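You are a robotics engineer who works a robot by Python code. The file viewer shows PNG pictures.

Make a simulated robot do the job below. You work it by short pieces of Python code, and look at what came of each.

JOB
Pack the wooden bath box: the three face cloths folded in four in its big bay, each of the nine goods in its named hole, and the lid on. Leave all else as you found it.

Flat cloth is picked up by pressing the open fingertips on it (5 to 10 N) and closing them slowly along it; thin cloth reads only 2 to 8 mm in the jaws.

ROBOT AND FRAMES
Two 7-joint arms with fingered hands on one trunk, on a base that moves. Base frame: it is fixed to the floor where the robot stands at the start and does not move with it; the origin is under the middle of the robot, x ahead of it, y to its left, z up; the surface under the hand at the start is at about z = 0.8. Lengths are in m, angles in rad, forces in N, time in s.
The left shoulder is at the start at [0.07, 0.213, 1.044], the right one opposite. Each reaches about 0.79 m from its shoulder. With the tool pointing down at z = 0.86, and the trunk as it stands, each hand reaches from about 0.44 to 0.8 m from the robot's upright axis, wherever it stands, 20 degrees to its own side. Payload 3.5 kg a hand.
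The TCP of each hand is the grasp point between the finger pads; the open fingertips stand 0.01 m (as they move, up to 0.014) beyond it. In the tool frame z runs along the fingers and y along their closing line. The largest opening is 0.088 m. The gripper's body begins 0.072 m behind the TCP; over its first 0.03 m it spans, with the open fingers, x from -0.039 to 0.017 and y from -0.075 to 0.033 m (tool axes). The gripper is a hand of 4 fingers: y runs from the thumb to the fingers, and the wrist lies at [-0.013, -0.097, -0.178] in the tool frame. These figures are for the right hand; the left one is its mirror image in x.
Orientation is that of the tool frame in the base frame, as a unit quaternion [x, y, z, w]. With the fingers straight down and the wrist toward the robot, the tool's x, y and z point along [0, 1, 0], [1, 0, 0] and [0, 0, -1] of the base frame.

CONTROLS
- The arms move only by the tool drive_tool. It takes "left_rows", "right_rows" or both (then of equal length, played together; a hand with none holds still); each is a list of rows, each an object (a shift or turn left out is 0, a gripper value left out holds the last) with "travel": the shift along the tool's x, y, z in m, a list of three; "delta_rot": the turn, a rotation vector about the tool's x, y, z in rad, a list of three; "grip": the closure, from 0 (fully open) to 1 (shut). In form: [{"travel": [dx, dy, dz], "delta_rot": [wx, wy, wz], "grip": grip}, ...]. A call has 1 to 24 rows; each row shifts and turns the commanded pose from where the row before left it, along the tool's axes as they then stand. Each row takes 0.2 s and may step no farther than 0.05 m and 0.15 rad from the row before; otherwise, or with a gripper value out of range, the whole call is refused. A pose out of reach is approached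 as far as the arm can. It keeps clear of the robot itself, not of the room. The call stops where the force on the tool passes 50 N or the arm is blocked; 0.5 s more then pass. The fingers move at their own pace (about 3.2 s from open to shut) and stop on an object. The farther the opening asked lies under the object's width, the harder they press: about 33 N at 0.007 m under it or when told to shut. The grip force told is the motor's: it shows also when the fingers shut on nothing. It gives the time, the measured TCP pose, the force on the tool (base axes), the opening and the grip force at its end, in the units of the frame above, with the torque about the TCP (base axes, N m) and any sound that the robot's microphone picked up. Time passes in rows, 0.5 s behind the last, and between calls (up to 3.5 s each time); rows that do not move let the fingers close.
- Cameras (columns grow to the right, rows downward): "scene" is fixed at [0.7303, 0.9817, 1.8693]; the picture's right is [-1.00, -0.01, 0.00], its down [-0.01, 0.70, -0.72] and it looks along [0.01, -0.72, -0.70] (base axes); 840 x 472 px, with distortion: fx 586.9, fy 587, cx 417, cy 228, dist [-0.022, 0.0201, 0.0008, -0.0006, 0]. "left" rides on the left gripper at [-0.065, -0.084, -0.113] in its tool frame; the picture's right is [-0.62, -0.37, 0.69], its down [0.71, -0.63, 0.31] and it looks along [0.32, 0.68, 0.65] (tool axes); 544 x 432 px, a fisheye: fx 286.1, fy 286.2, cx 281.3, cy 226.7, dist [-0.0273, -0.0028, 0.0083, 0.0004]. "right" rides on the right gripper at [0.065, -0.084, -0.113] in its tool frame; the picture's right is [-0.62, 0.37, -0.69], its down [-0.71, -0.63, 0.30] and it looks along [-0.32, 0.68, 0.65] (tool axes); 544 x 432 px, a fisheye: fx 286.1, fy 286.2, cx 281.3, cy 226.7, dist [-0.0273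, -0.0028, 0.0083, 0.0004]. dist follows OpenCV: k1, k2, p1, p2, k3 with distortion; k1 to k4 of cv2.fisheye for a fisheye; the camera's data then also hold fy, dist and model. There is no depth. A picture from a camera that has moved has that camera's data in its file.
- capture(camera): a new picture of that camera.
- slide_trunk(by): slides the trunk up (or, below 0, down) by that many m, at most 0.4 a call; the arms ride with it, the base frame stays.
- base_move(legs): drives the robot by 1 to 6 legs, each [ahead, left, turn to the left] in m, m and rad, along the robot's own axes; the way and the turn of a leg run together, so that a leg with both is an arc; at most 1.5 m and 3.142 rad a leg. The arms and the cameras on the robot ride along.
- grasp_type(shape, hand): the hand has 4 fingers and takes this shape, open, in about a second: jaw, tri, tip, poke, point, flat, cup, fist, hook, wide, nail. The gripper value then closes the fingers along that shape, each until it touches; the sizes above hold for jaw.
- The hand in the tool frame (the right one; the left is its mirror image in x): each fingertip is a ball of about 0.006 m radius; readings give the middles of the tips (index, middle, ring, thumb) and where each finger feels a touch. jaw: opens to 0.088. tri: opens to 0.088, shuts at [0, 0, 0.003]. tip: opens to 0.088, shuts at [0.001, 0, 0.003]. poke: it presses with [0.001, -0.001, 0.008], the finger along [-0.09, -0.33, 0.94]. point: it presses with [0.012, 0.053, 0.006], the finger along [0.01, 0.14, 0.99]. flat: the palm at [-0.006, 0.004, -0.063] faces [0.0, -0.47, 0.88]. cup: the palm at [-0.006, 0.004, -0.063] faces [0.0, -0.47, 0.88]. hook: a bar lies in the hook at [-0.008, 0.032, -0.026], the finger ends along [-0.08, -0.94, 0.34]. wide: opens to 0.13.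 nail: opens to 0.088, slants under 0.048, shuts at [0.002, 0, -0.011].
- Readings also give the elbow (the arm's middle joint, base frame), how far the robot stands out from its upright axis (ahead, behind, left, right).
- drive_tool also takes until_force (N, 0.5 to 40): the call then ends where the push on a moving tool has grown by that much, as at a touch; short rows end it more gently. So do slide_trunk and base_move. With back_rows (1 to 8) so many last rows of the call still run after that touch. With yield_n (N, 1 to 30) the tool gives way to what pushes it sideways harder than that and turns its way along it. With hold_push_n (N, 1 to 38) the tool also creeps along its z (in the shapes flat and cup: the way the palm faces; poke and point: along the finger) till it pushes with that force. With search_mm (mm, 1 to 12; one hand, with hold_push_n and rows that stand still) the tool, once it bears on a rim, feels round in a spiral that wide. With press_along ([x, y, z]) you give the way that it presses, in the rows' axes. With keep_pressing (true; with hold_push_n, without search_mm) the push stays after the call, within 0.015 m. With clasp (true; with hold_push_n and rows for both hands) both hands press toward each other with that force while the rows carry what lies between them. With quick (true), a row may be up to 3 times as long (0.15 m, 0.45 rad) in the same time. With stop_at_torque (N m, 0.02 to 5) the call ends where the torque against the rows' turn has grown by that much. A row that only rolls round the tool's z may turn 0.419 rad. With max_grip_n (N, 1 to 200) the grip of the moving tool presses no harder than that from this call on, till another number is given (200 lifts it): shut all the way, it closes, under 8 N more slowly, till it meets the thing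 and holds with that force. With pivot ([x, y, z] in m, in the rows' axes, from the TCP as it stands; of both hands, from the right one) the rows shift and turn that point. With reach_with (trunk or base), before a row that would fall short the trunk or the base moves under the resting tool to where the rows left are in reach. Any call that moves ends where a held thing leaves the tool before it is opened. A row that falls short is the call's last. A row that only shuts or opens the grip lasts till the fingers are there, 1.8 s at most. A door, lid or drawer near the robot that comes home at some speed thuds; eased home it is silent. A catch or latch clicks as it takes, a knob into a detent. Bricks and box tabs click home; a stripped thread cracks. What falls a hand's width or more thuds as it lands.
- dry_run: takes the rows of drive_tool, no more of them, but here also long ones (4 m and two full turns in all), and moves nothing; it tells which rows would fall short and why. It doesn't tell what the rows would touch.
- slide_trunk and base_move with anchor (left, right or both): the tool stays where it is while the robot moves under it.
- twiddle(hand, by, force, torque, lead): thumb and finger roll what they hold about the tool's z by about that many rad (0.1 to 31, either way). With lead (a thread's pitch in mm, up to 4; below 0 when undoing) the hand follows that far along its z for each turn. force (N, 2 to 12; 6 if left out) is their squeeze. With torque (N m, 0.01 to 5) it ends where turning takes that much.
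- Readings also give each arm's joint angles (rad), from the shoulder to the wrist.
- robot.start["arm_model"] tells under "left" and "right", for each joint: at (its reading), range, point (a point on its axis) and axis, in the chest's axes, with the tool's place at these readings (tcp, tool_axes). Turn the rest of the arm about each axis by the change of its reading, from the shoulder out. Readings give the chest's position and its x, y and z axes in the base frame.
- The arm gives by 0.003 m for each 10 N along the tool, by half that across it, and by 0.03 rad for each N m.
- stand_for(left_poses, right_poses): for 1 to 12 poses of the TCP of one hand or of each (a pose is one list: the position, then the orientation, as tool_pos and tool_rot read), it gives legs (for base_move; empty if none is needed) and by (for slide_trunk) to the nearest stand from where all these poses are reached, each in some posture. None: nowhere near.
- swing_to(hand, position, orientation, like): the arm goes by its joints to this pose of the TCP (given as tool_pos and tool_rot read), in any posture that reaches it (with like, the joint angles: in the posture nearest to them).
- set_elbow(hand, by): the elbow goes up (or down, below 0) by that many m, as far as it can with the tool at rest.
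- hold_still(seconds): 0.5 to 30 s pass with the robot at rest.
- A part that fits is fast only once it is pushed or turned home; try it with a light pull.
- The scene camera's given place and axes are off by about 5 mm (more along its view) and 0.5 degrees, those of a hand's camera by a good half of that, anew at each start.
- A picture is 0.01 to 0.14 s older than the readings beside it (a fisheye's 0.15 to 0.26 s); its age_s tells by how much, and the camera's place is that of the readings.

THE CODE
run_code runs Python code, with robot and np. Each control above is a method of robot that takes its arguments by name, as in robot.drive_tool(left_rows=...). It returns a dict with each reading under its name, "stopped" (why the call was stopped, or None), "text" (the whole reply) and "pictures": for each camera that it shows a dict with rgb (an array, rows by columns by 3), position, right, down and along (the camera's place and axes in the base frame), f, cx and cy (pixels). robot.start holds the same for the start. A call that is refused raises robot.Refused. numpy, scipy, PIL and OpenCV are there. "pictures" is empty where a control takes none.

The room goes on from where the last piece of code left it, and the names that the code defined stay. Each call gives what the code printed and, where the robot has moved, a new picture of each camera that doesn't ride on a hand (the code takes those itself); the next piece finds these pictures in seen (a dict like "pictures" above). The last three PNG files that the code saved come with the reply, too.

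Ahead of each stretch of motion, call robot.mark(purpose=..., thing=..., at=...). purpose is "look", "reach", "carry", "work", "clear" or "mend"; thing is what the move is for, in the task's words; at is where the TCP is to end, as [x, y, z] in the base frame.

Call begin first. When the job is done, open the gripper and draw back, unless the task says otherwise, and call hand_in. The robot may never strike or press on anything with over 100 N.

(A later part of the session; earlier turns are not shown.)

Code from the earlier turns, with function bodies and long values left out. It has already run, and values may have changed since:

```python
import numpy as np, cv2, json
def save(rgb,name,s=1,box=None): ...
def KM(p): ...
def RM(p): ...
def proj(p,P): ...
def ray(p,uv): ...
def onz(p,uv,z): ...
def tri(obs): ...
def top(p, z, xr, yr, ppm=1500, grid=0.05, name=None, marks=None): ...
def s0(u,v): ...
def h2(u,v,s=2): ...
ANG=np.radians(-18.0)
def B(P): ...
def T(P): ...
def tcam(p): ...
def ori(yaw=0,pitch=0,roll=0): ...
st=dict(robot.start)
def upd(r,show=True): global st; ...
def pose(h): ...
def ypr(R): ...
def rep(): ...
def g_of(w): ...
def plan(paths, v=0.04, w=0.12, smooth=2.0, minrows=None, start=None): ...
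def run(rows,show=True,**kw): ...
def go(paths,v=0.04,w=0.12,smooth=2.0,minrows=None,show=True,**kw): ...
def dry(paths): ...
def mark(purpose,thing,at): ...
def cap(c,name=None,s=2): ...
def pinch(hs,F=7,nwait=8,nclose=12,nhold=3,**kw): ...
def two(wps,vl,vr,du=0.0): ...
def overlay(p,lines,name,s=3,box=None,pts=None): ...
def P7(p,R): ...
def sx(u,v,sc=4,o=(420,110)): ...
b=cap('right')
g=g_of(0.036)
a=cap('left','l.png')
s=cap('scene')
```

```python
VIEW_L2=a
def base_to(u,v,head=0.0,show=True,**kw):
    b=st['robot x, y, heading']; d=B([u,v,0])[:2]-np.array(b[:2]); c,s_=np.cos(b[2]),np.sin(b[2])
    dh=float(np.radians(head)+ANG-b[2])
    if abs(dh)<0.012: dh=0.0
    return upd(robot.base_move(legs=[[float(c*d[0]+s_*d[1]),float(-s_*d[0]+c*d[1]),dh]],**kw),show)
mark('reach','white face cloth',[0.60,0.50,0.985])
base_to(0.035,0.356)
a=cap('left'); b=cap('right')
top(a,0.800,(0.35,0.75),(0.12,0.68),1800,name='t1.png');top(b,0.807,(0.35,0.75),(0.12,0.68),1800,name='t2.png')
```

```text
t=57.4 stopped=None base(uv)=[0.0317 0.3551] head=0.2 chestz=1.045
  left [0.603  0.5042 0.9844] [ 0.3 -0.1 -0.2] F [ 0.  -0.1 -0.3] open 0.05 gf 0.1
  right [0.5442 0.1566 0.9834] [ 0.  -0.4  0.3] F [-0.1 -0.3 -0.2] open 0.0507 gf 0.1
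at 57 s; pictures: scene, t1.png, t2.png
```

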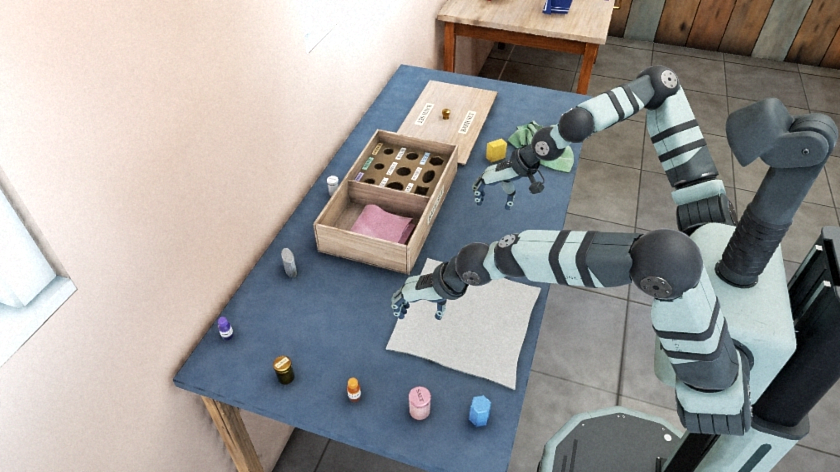

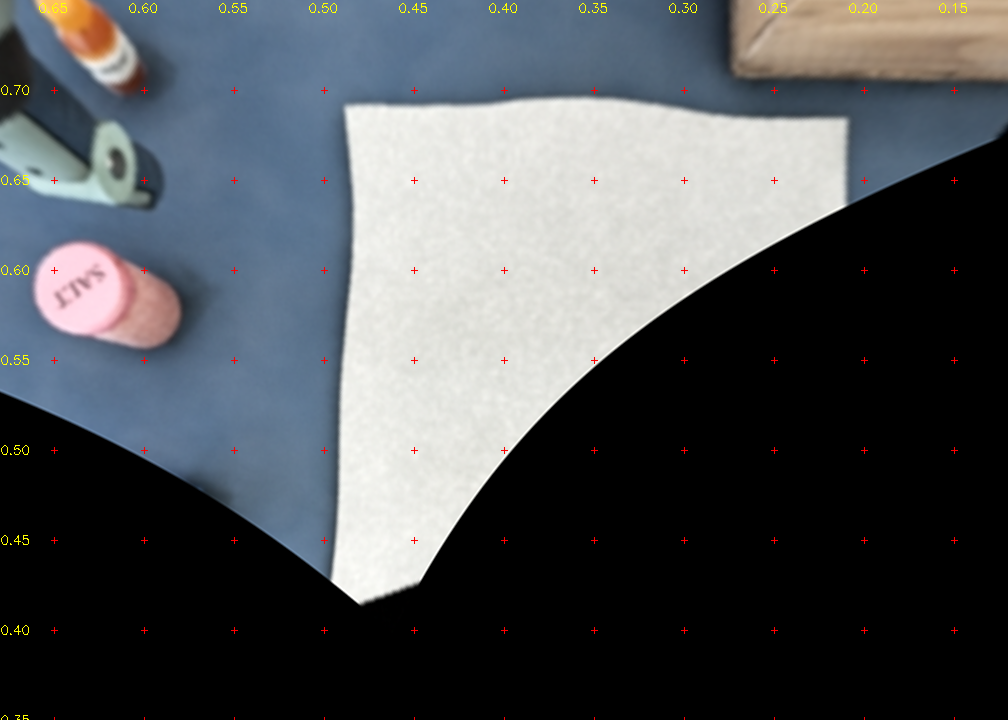

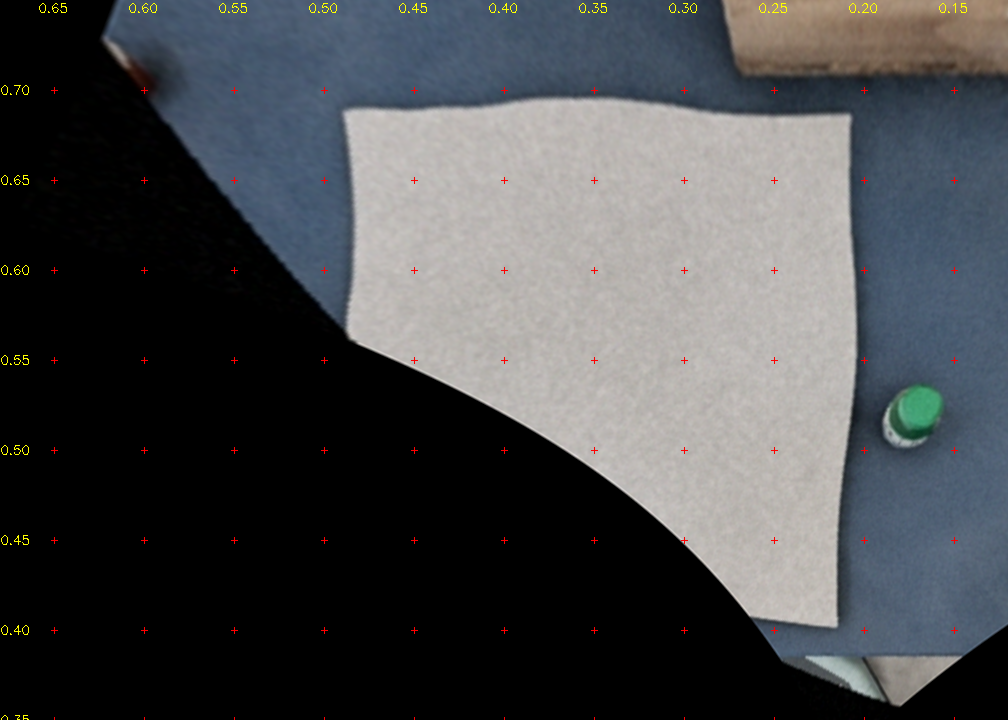

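```python
mark('reach','white face cloth',[0.546,0.451,0.81])
g=g_of(0.052)
go({'left':[([0.547,0.453,0.88],ori(),g),([0.547,0.451,0.818],ori(),g)],'right':[([0.543,0.247,0.895],ori(),g),([0.543,0.247,0.826],ori(),g)]},v=[0.04,0.025])
r=pinch(['left','right'],nwait=6,nclose=11,nhold=2)
print(st['left_fingertips'],st['right_fingertips'])
a=cap('left','l.png'); b=cap('right','r.png')
```

```text
rows 8
t=59.4 stopped=None base(uv)=[0.0316 0.3552] head=0.2 chestz=1.045
  left [0.546  0.4524 0.8189] [-0.1  0.2 -0.1] F [0. 0. 0.] open 0.05 gf 0.0
  right [0.5413 0.2486 0.8266] [0.  0.1 0.2] F [-0.1 -0.1  0.1] open 0.0507 gf 0.1
  | left joints allow a turn about the tool's z of: [4.189, -0.349] | right joints allow a turn about the tool's z of: [1.571, -3.84]
rows 19
t=66.0 stopped=None base(uv)=[0.0317 0.3553] head=0.2 chestz=1.045
  left [0.5468 0.4522 0.8087] [-0.1  0.6 -0.2] F [-0.7 -0.1  7.5] open 0.007 gf 32.8
  right [0.5422 0.2503 0.8165] [0.2 0.6 0.4] F [0.2 1.5 7.2] open 0.007 gf 32.9
  | left_mean force: [0.24, -0.22, 5.92] | right_mean force: [0.44, 0.17, 5.93] | left joints allow a turn about the tool's z of: [4.189, -0.349] | right joints allow a turn about the tool's z of: [1.745, -3.84]
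[[-0.006, 0.0101, 0.0022], [0.0087, 0.0116, 0.0027], [0.0229, 0.007, 0.0011], [-0.0017, -0.0039, 0.0009]] [[0.005, 0.0087, 0.0023], [-0.0103, 0.011, 0.0025], [-0.0229, 0.006, 0.0002], [0.0008, -0.0044, 0.0014]]
at 66 s; pictures: scene, l.png, r.png
```

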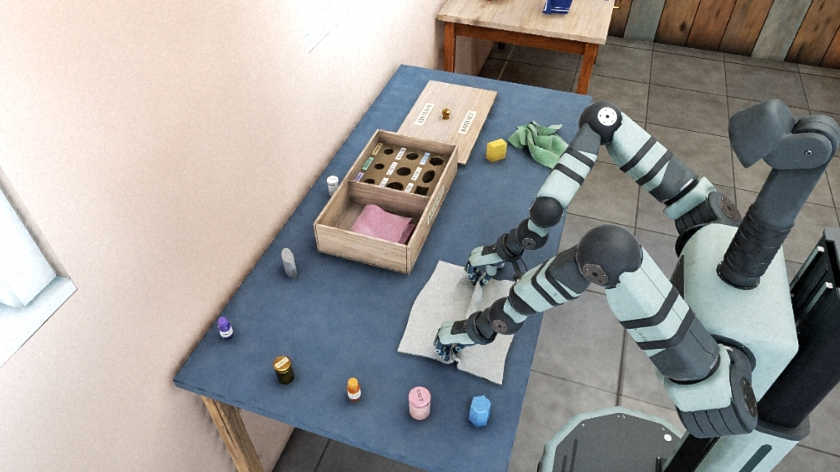

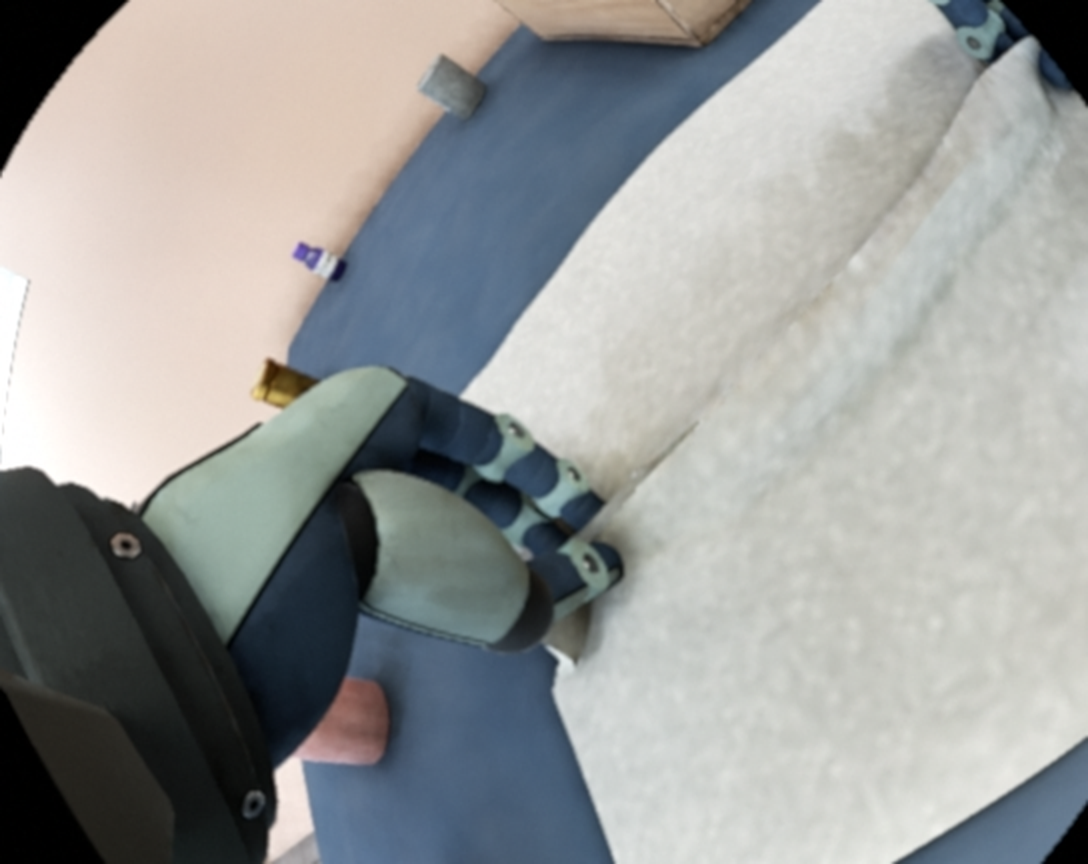

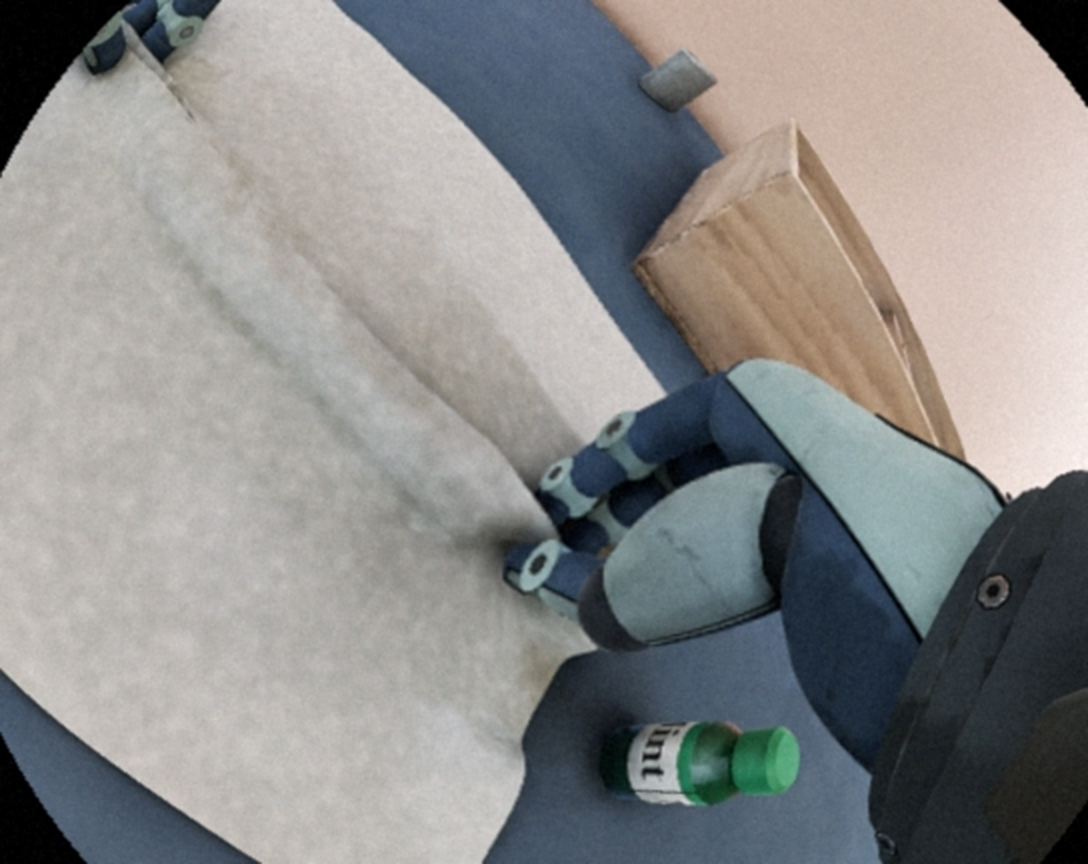

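```python
mark('work','white face cloth',[0.615,0.468,0.826])
P=two([(0.545,0.90,0,None),(0.515,0.955,-8,None),(0.45,0.955,-28,None),(0.475,0.905,-32,None),(0.545,0.85,-32,None),(0.615,0.83,-32,None)],0.470,0.266)
P['left'][0][0][1]=0.46; P['right'][0][0][1]=0.257
go(P,v=[0.028,0.028,0.025,0.022,0.022,0.022],w=0.11)
a=cap('left','l.png'); b=cap('right','r.png'); s=cap('scene'); save(s['rgb'],'s.png',4,(360,210,580,420))
```

```text
rows 21
t=70.8 stopped=None base(uv)=[0.0316 0.3552] head=0.2 chestz=1.045
  left [0.614  0.4703 0.8218] [ -0.3 -32.5  -0.2] F [-0.2 -0.2 -0.2] open 0.0011 gf 32.7
  right [0.6161 0.2652 0.8299] [ -0.1 -32.5  -0.3] F [0.  0.6 0. ] open 0.0004 gf 32.6
  | left joints allow a turn about the tool's z of: [1.047, -0.524] | right joints allow a turn about the tool's z of: [0.524, -1.047]
at 71 s; pictures: scene, l.png, r.png, s.png
```

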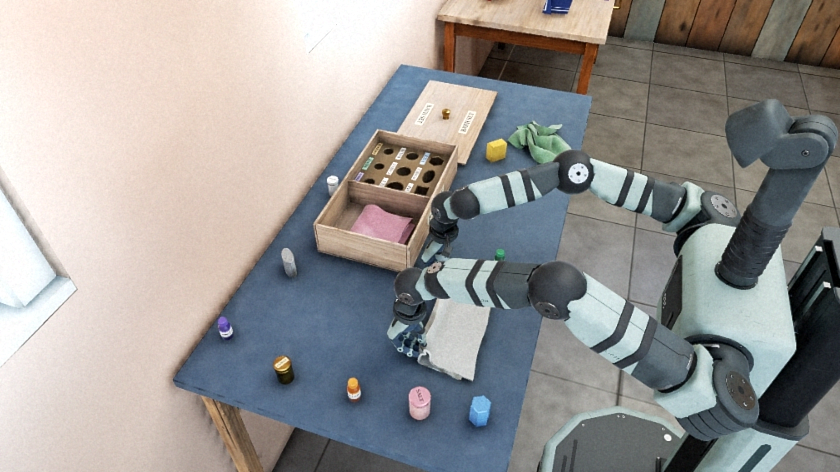

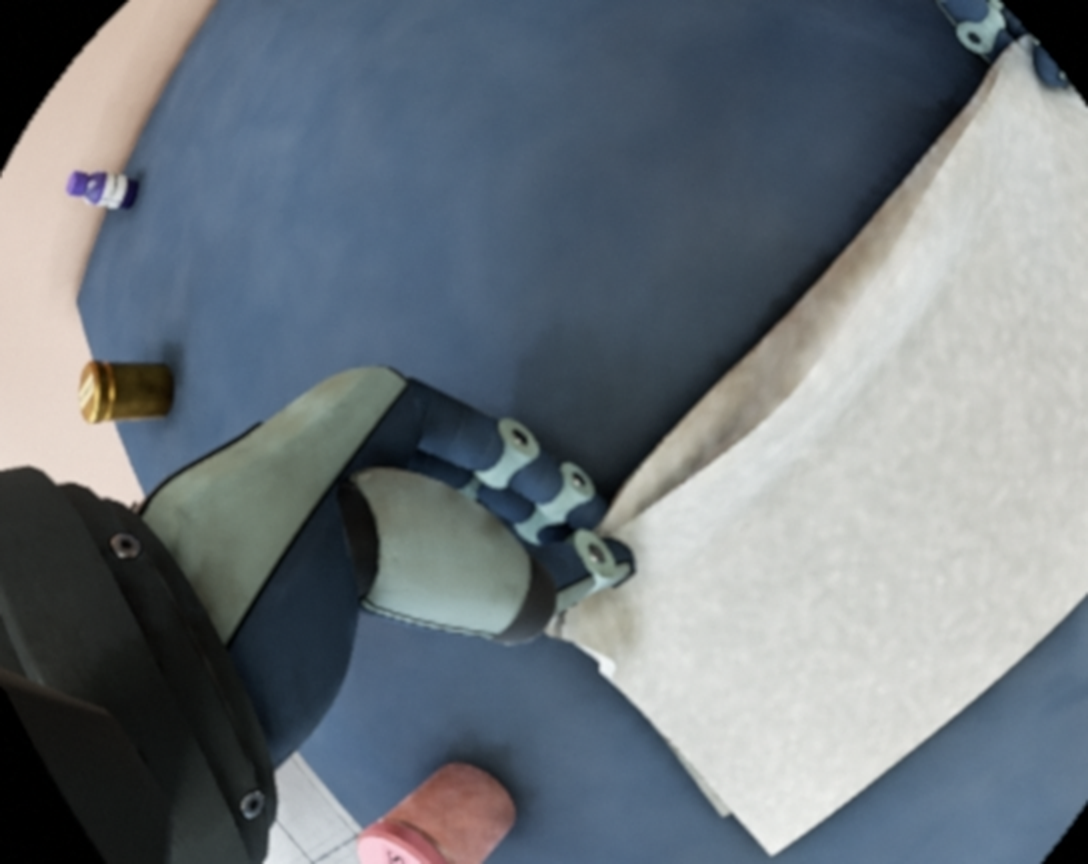

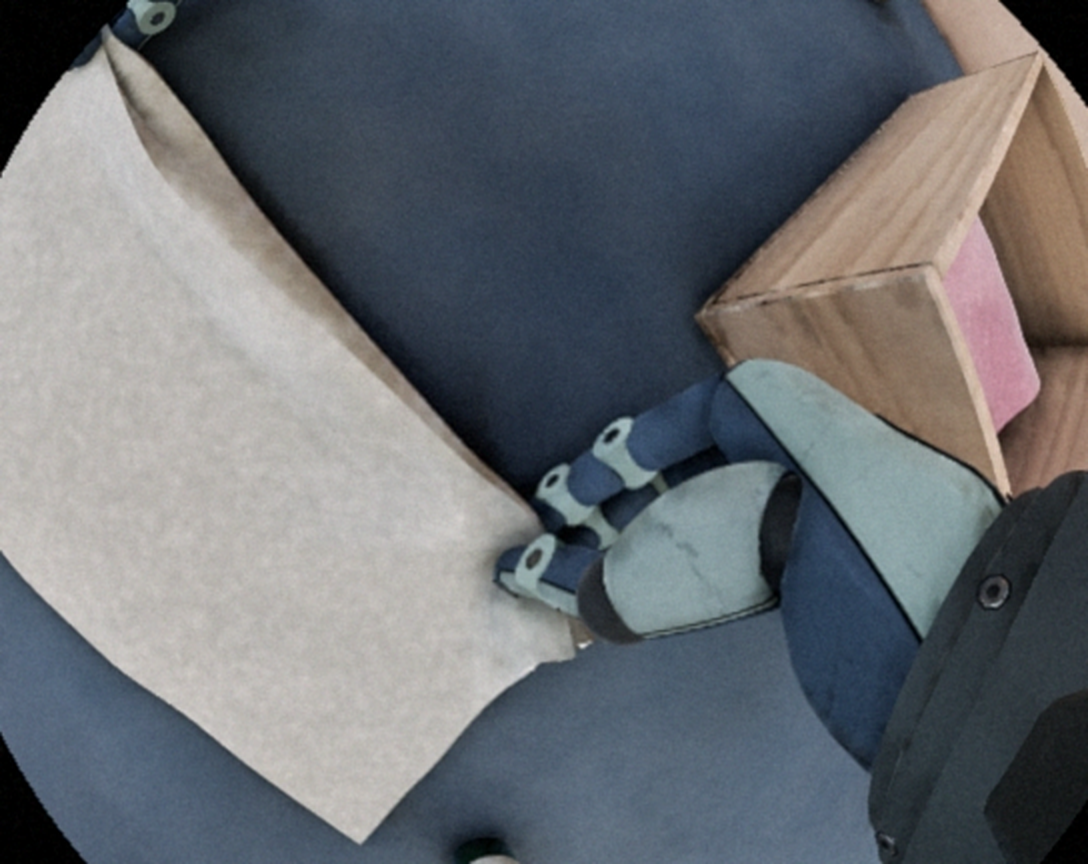

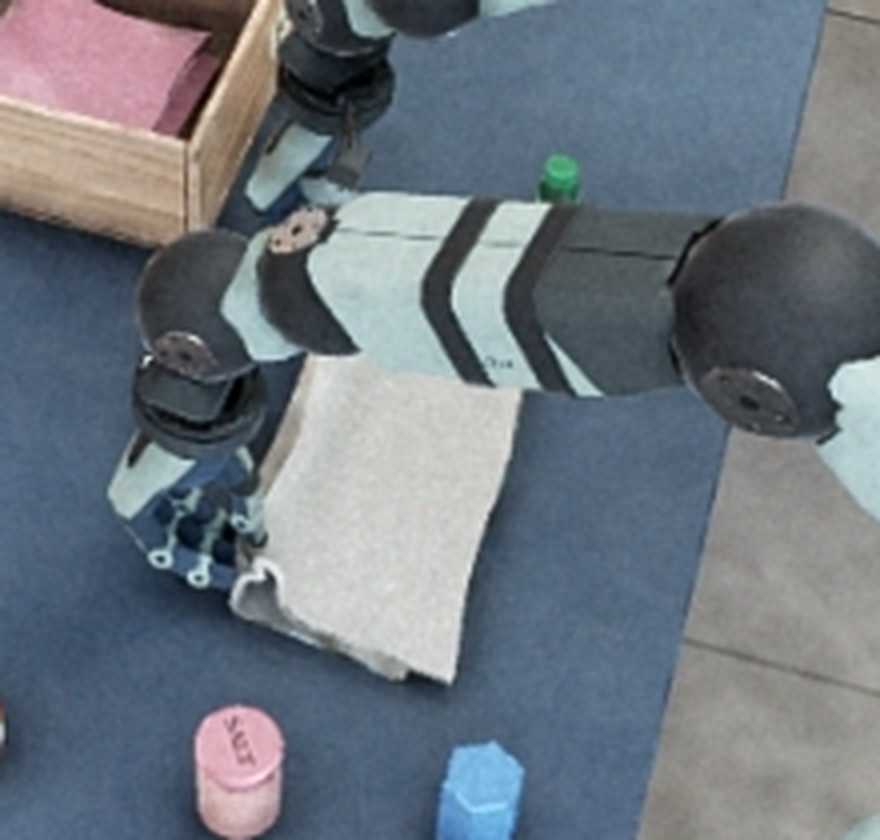

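```python
save(a['rgb'],'l.png',6,(260,290,430,432)); save(s['rgb'],'s.png',10,(400,325,500,395))
top(a,0.803,(0.45,0.68),(0.2,0.56),2800,name='t1.png')
```

```text
at 71 s; pictures: l.png, s.png, t1.png
```

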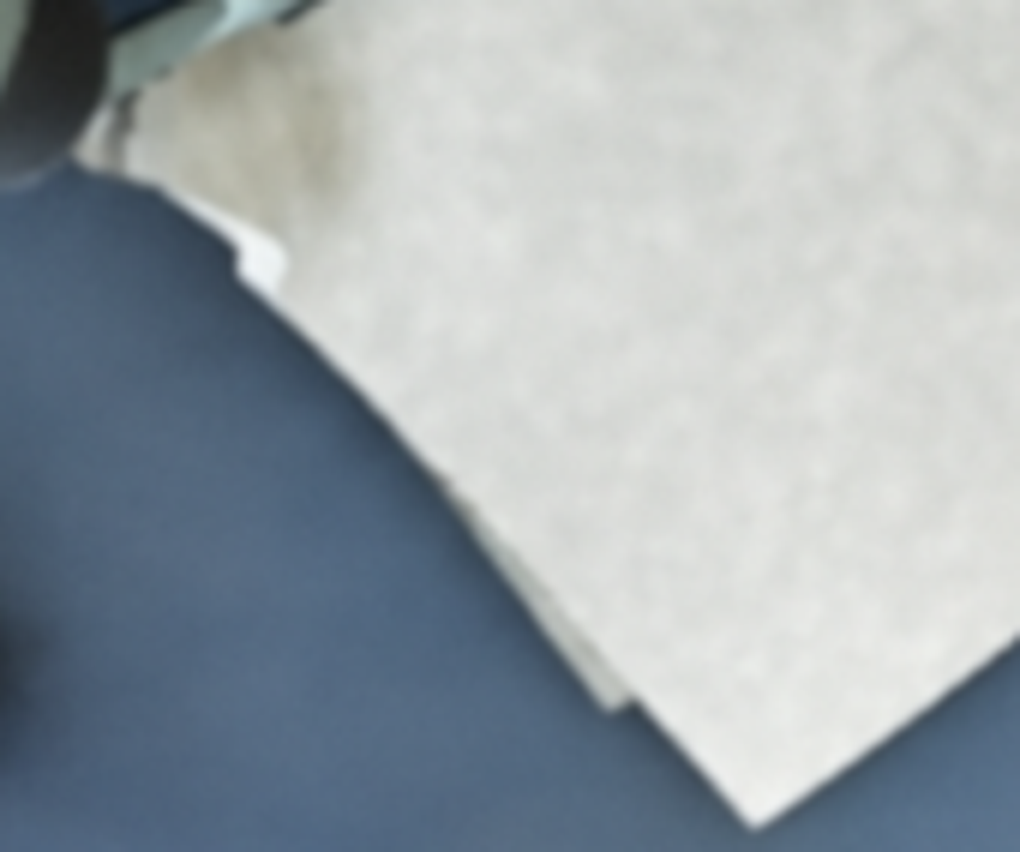

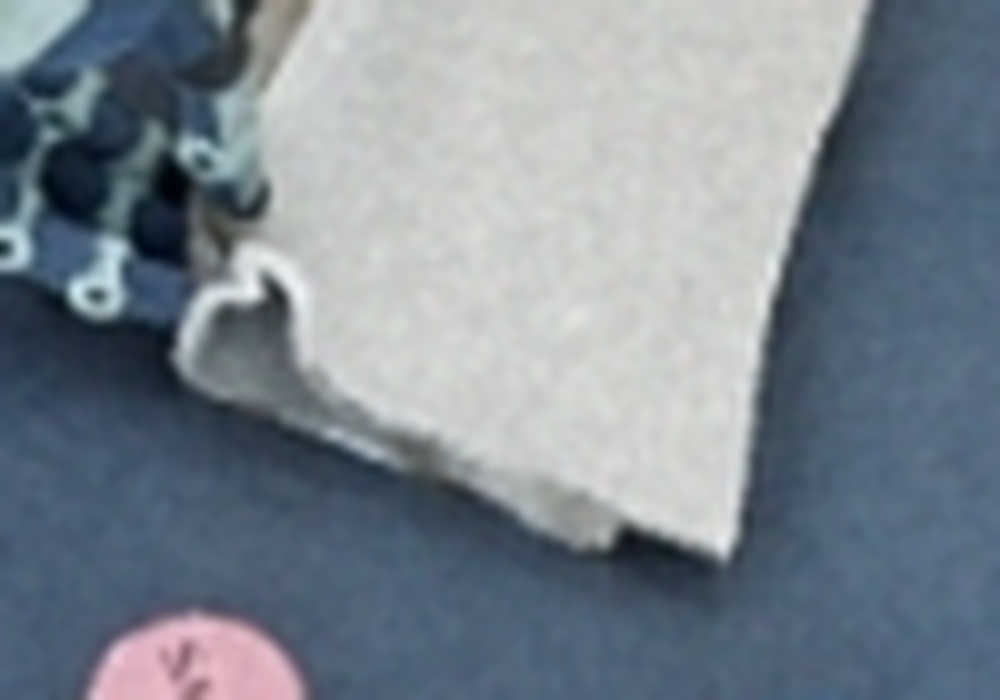

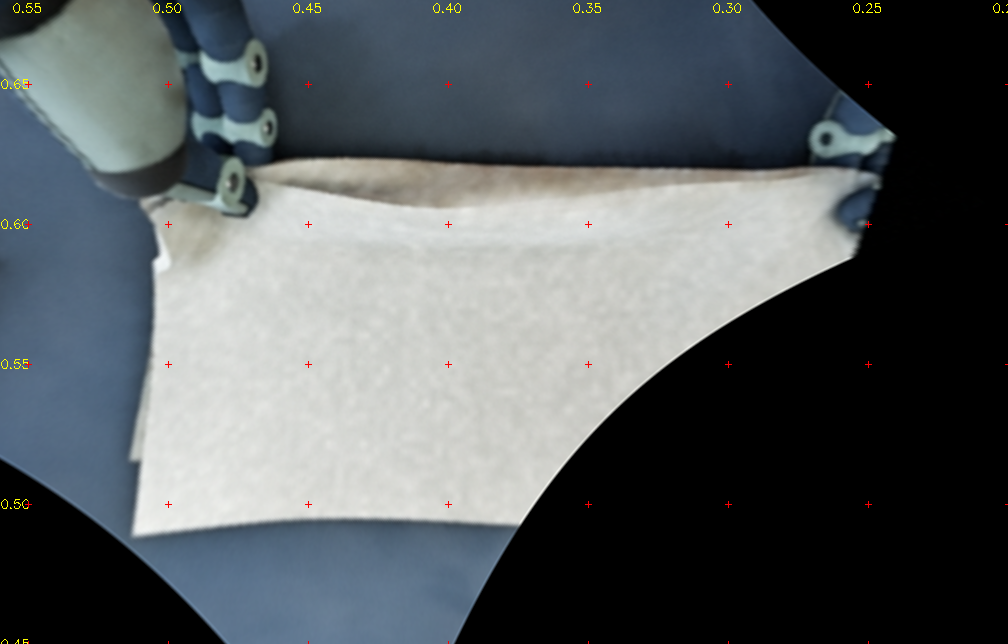

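```python
mark('clear','white face cloth',[0.57,0.31,0.93])
g=g_of(0.04)
P={'left':[([0.618,0.470,0.826],ori(0,-30),g),([0.63,0.472,0.885],ori(0,-20),g),([0.56,0.53,0.975],ori(0,0),g)],
   'right':[([0.618,0.266,0.834],ori(0,-30),g),([0.627,0.268,0.89],ori(0,-20),g),([0.57,0.30,0.93],ori(35,0),g_of(0.06))]}
go(P,v=0.03,minrows=[7,2,2],smooth=1.5)
a=cap('left'); b=cap('right'); s=cap('scene'); save(s['rgb'],'s.png',4,(360,210,580,420))
top(a,0.804,(0.42,0.72),(0.15,0.6),2000,name='t1.png');top(b,0.812,(0.42,0.72),(0.15,0.6),2000,name='t2.png')
```

```text
rows 17
t=75.3 stopped=None base(uv)=[0.0316 0.3552] head=0.2 chestz=1.045
  left [0.5598 0.5299 0.9755] [ 0.4 -0.1  0.1] F [ 0.2  0.1 -0.4] open 0.0389 gf 0.0
  right [0.5685 0.2988 0.9287] [34.9  0.  -0.4] F [ 0.   0.  -0.3] open 0.0614 gf 0.0
  | left joints allow a turn about the tool's z of: [1.92, -1.047] | right joints allow a turn about the tool's z of: [1.571, -2.269]
at 75 s; pictures: scene, s.png, t1.png, t2.png
```

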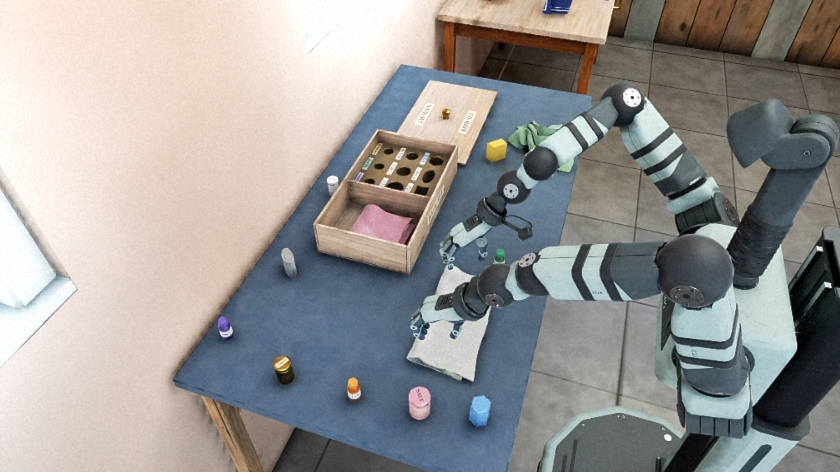

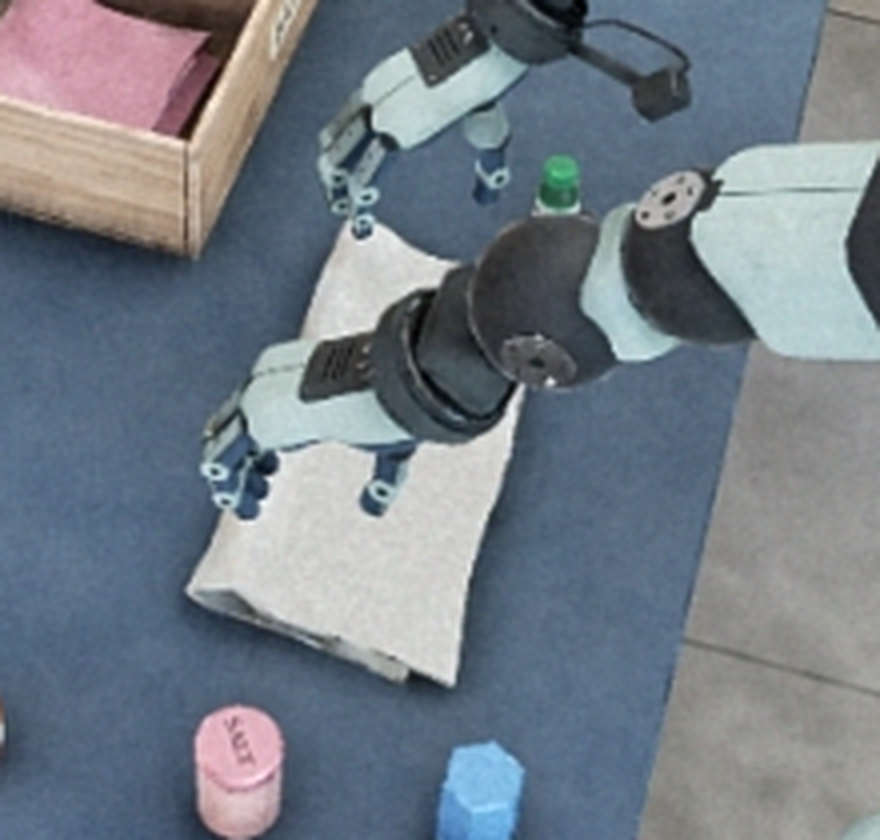

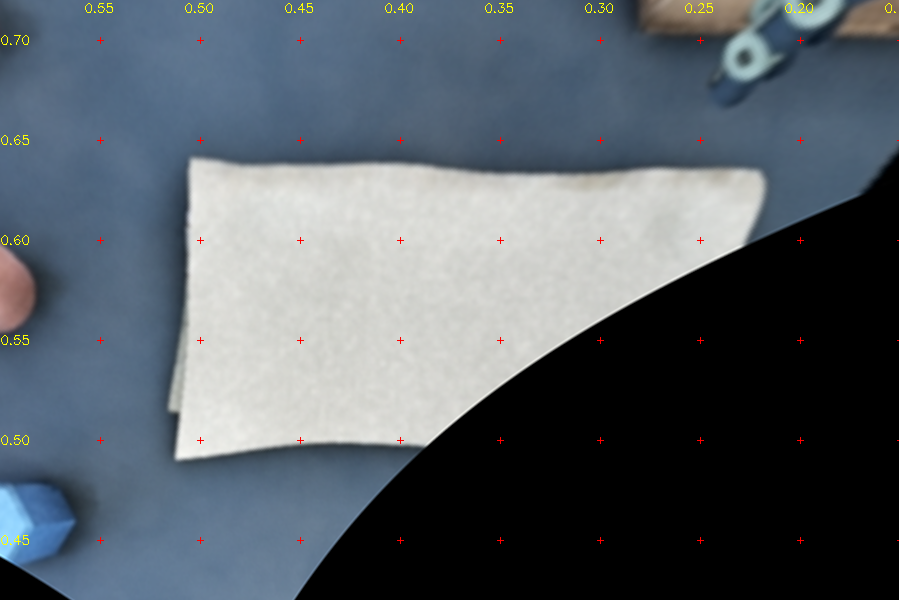

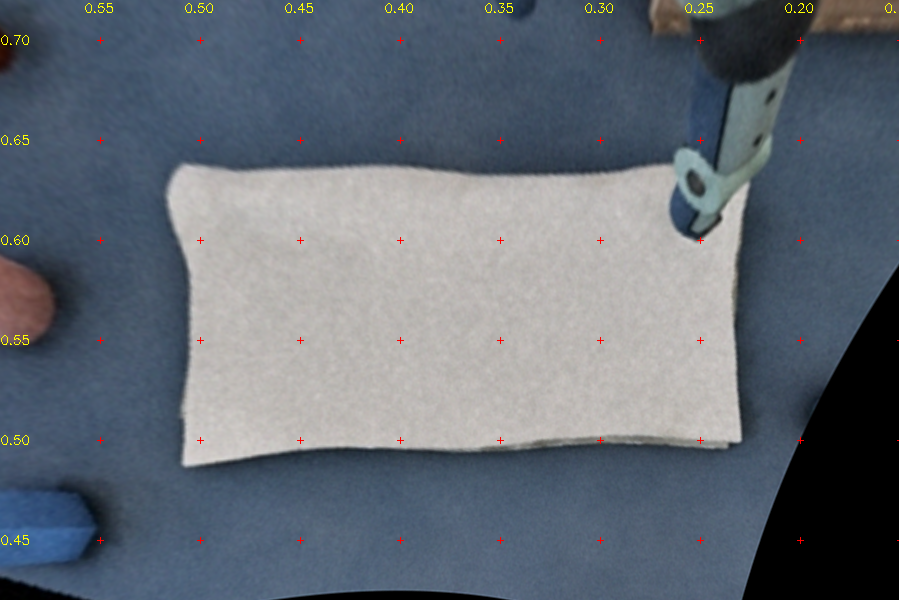

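```python
mark('reach','white face cloth',[0.562,0.369,0.82])
g=g_of(0.06)
go({'right':[([0.563,0.365,0.885],ori(85),g),([0.563,0.369,0.832],ori(90),g)]},v=[0.04,0.025],w=0.13)
r=pinch(['right'],F=8,nwait=6,nclose=12,nhold=2)
print(st['right_fingertips'])
b=cap('right','r.png'); s=cap('scene'); save(s['rgb'],'s.png',4,(360,210,580,420))
```

```text
rows 11
t=77.9 stopped=None base(uv)=[0.0316 0.3552] head=0.2 chestz=1.045
  left [0.5597 0.5302 0.9753] [ 0.4 -0.1  0.1] F [ 0.1  0.  -0.1] open 0.0389 gf 0.0
  right [0.5633 0.3703 0.8323] [89.9 -0.   0.1] F [-0.2 -0.1 -0.2] open 0.0614 gf 0.1
  | right joints allow a turn about the tool's z of: [1.92, -1.222]
rows 20
t=84.8 stopped=None base(uv)=[0.0316 0.3552] head=0.2 chestz=1.046
  left [0.5592 0.5303 0.9758] [ 0.4 -0.1  0.1] F [ 0.2 -0.   0.2] open 0.0389 gf 0.0
  right [0.5628 0.3716 0.8201] [90.1  0.5 -0.2] F [-1.4 -0.   9. ] open 0.0092 gf 33.1
  | left_mean force: [0.05, 0.0, -0.03] | right_mean force: [-0.19, 0.26, 6.83] | right joints allow a turn about the tool's z of: [1.92, -1.222]
[[0.0057, 0.0104, 0.0028], [-0.0099, 0.0116, 0.0015], [-0.024, 0.008, -0.0001], [0.0, -0.0041, 0.0002]]
at 85 s; pictures: scene, r.png, s.png
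```

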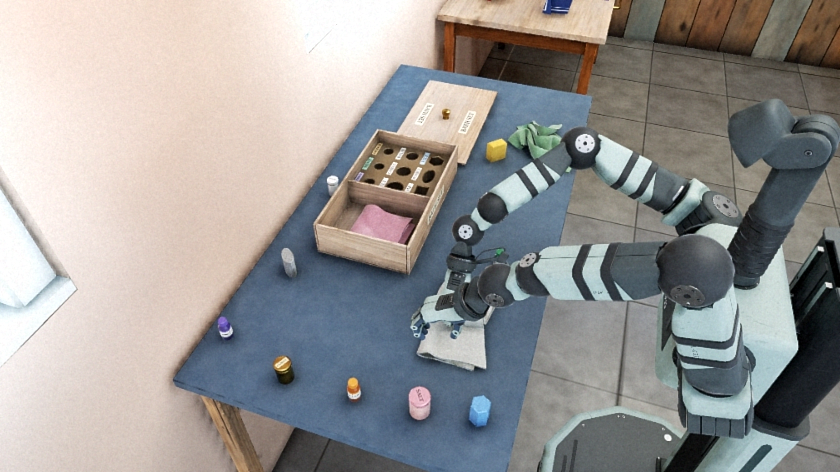

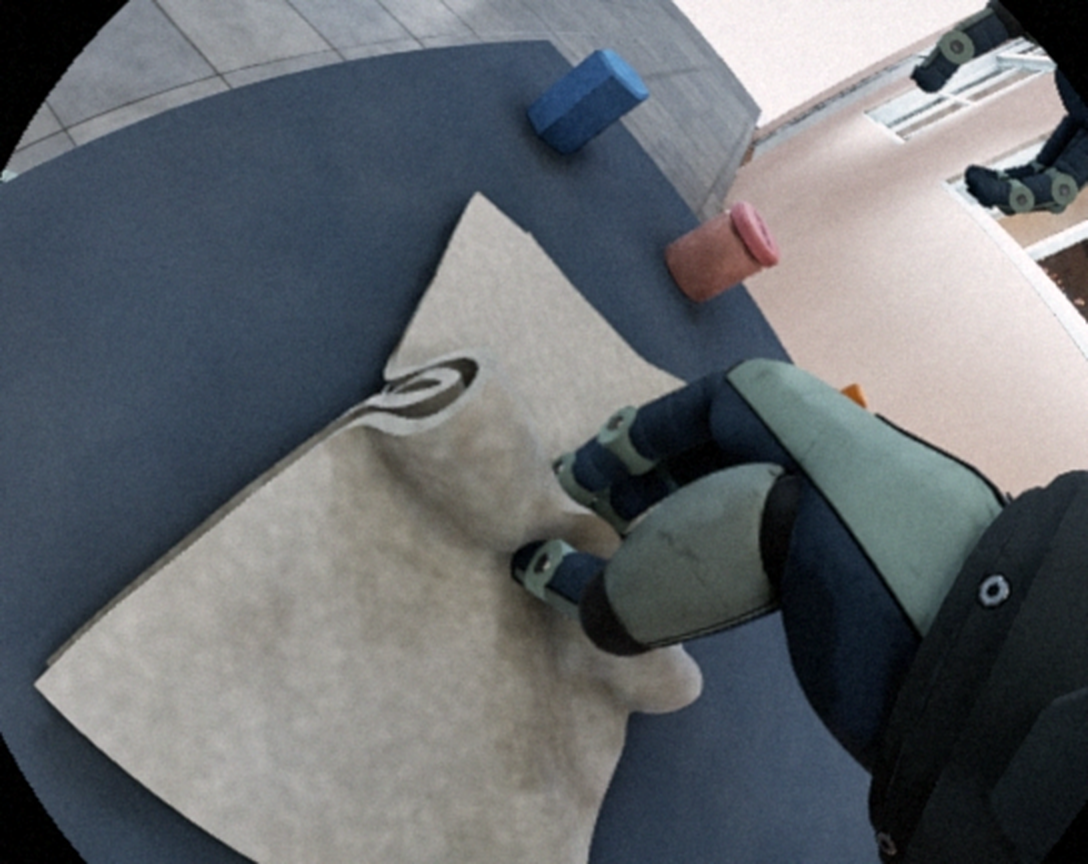

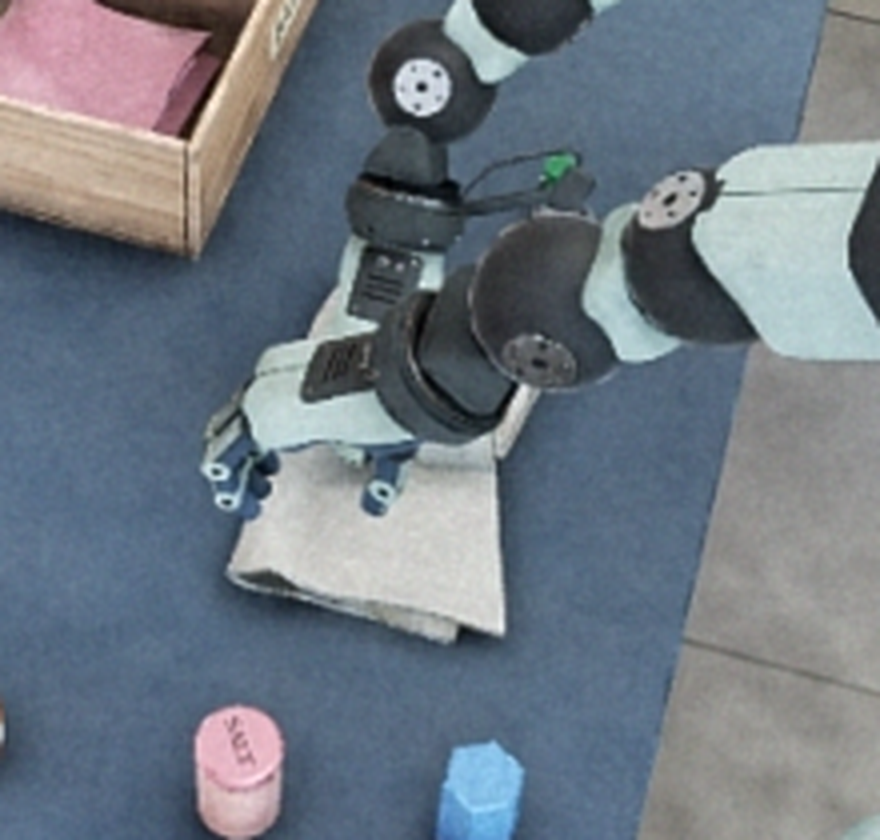

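```python
mark('carry','white face cloth',[0.675,0.183,1.02])
go({'right':[([0.563,0.37,0.965],ori(90)),([0.54,0.32,1.025],ori(55,-5)),([0.46,0.183,1.025],ori(0,-28))]},v=[0.025,0.03,0.03],w=0.11)
base_to(0.245,0.356)
print(st['right_fingertips'])
b=cap('right','r.png'); a=cap('left','l.png'); s=cap('scene'); save(s['rgb'],'s.png',4,(300,100,560,300))
```

```text
rows 23
t=89.8 stopped=None base(uv)=[0.0316 0.3552] head=0.2 chestz=1.045
  left [0.5602 0.5297 0.9753] [ 0.4 -0.1  0.1] F [0.2 0.2 0. ] open 0.0389 gf 0.2
  right [0.4613 0.1822 1.0224] [ -0.6 -28.3  -0.5] F [ 0.3  0.1 -0.6] open 0.0044 gf 32.8
  | right joints allow a turn about the tool's z of: [1.047, -1.571]
t=92.3 stopped=None base(uv)=[0.2444 0.3546] head=0.6 chestz=1.045
  left [0.7709 0.5322 0.9756] [ 0.6 -0.1  0.1] F [ 0.   0.2 -0.1] open 0.0389 gf 0.0
  right [0.6722 0.1842 1.0228] [ -0.4 -28.4  -0.5] F [ 0.1  0.  -0.6] open 0.0041 gf 33.1
[[0.0047, 0.0088, 0.0028], [-0.0104, 0.0108, 0.003], [-0.0245, 0.0048, 0.0], [-0.0041, -0.0041, 0.0002]]
at 93 s; pictures: scene, r.png, l.png, s.png
```

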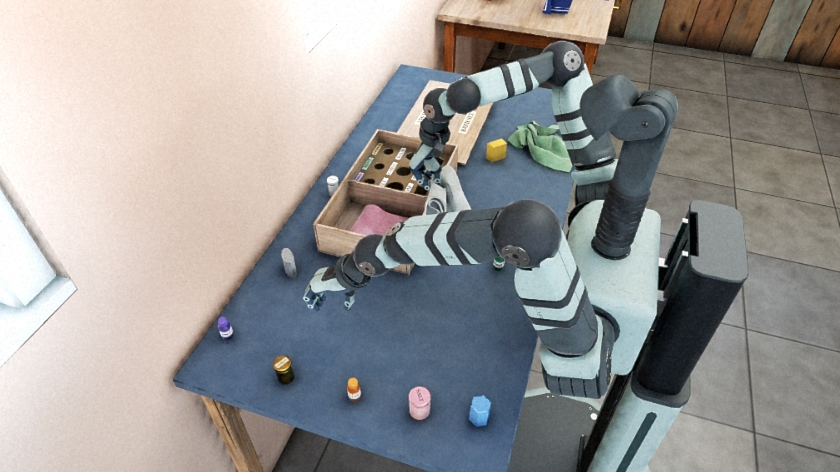

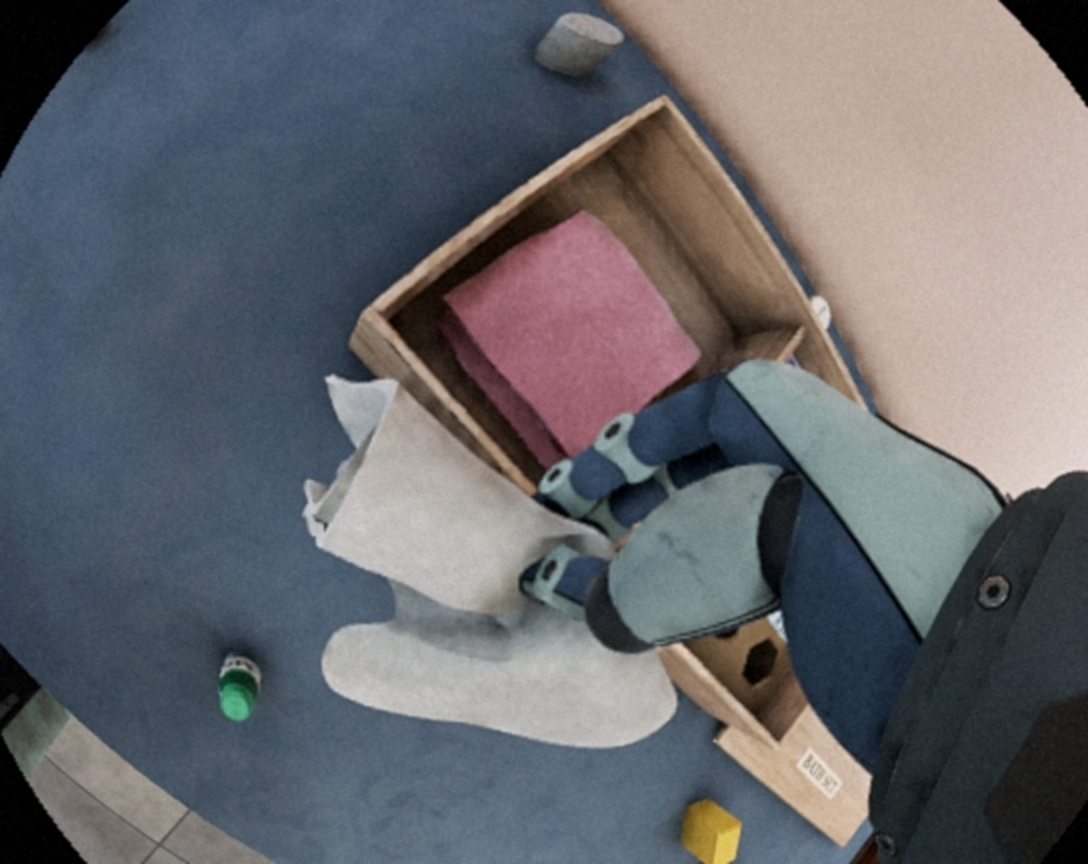

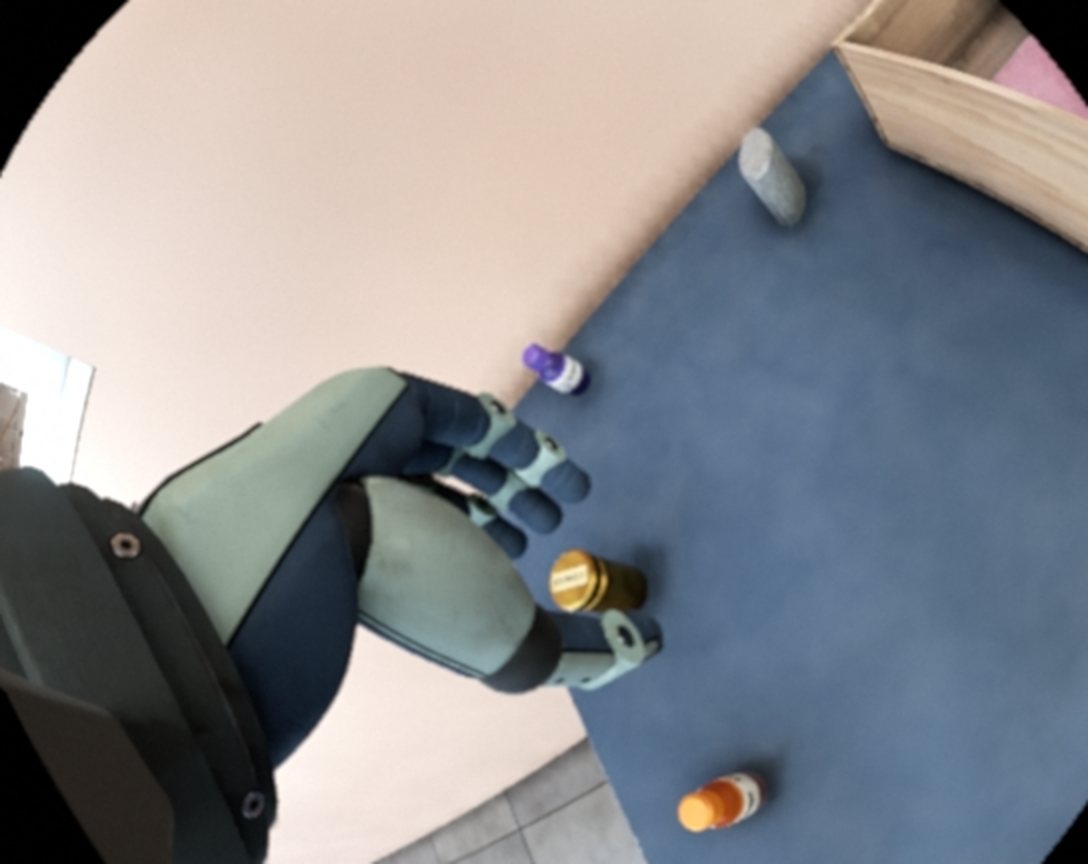

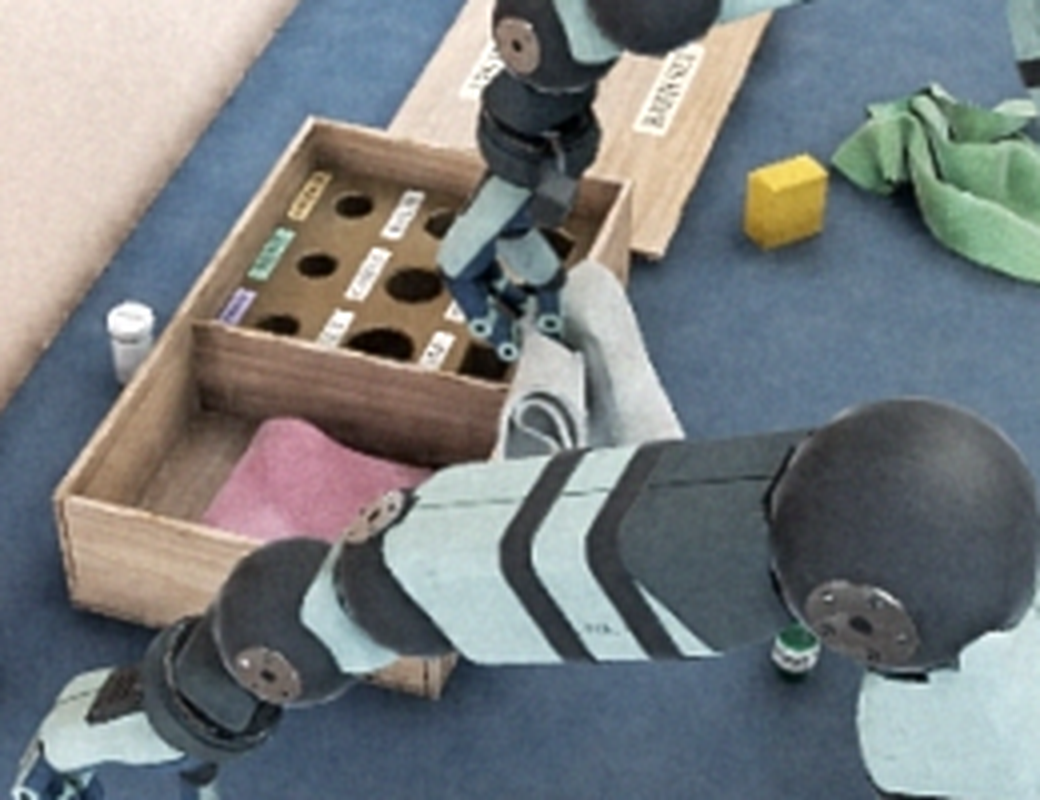

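```python
VIEW_L3=a; VIEW_R3=b
mark('carry','white face cloth',[0.856,0.183,0.862])
go({'right':[([0.665,0.183,0.972],ori(0,-30)),([0.755,0.183,0.94],ori(0,-30)),([0.82,0.183,0.89],ori(0,-28)),([0.857,0.183,0.863],ori(0,-24))]},v=0.02)
b=cap('right','r.png'); s=cap('scene'); save(s['rgb'],'s.png',5,(300,120,480,290))
```

```text
rows 16
t=97.1 stopped=None base(uv)=[0.2444 0.3546] head=0.6 chestz=1.045
  left [0.7715 0.5325 0.975 ] [ 0.6 -0.1  0.1] F [0.2 0.2 0. ] open 0.0389 gf 0.1
  right [0.8579 0.1831 0.8627] [  0.3 -23.9  -0.1] F [-0.3  0.2 -0.1] open 0.0041 gf 32.5
  | right joints allow a turn about the tool's z of: [1.047, -1.047]
at 97 s; pictures: scene, r.png, s.png
```

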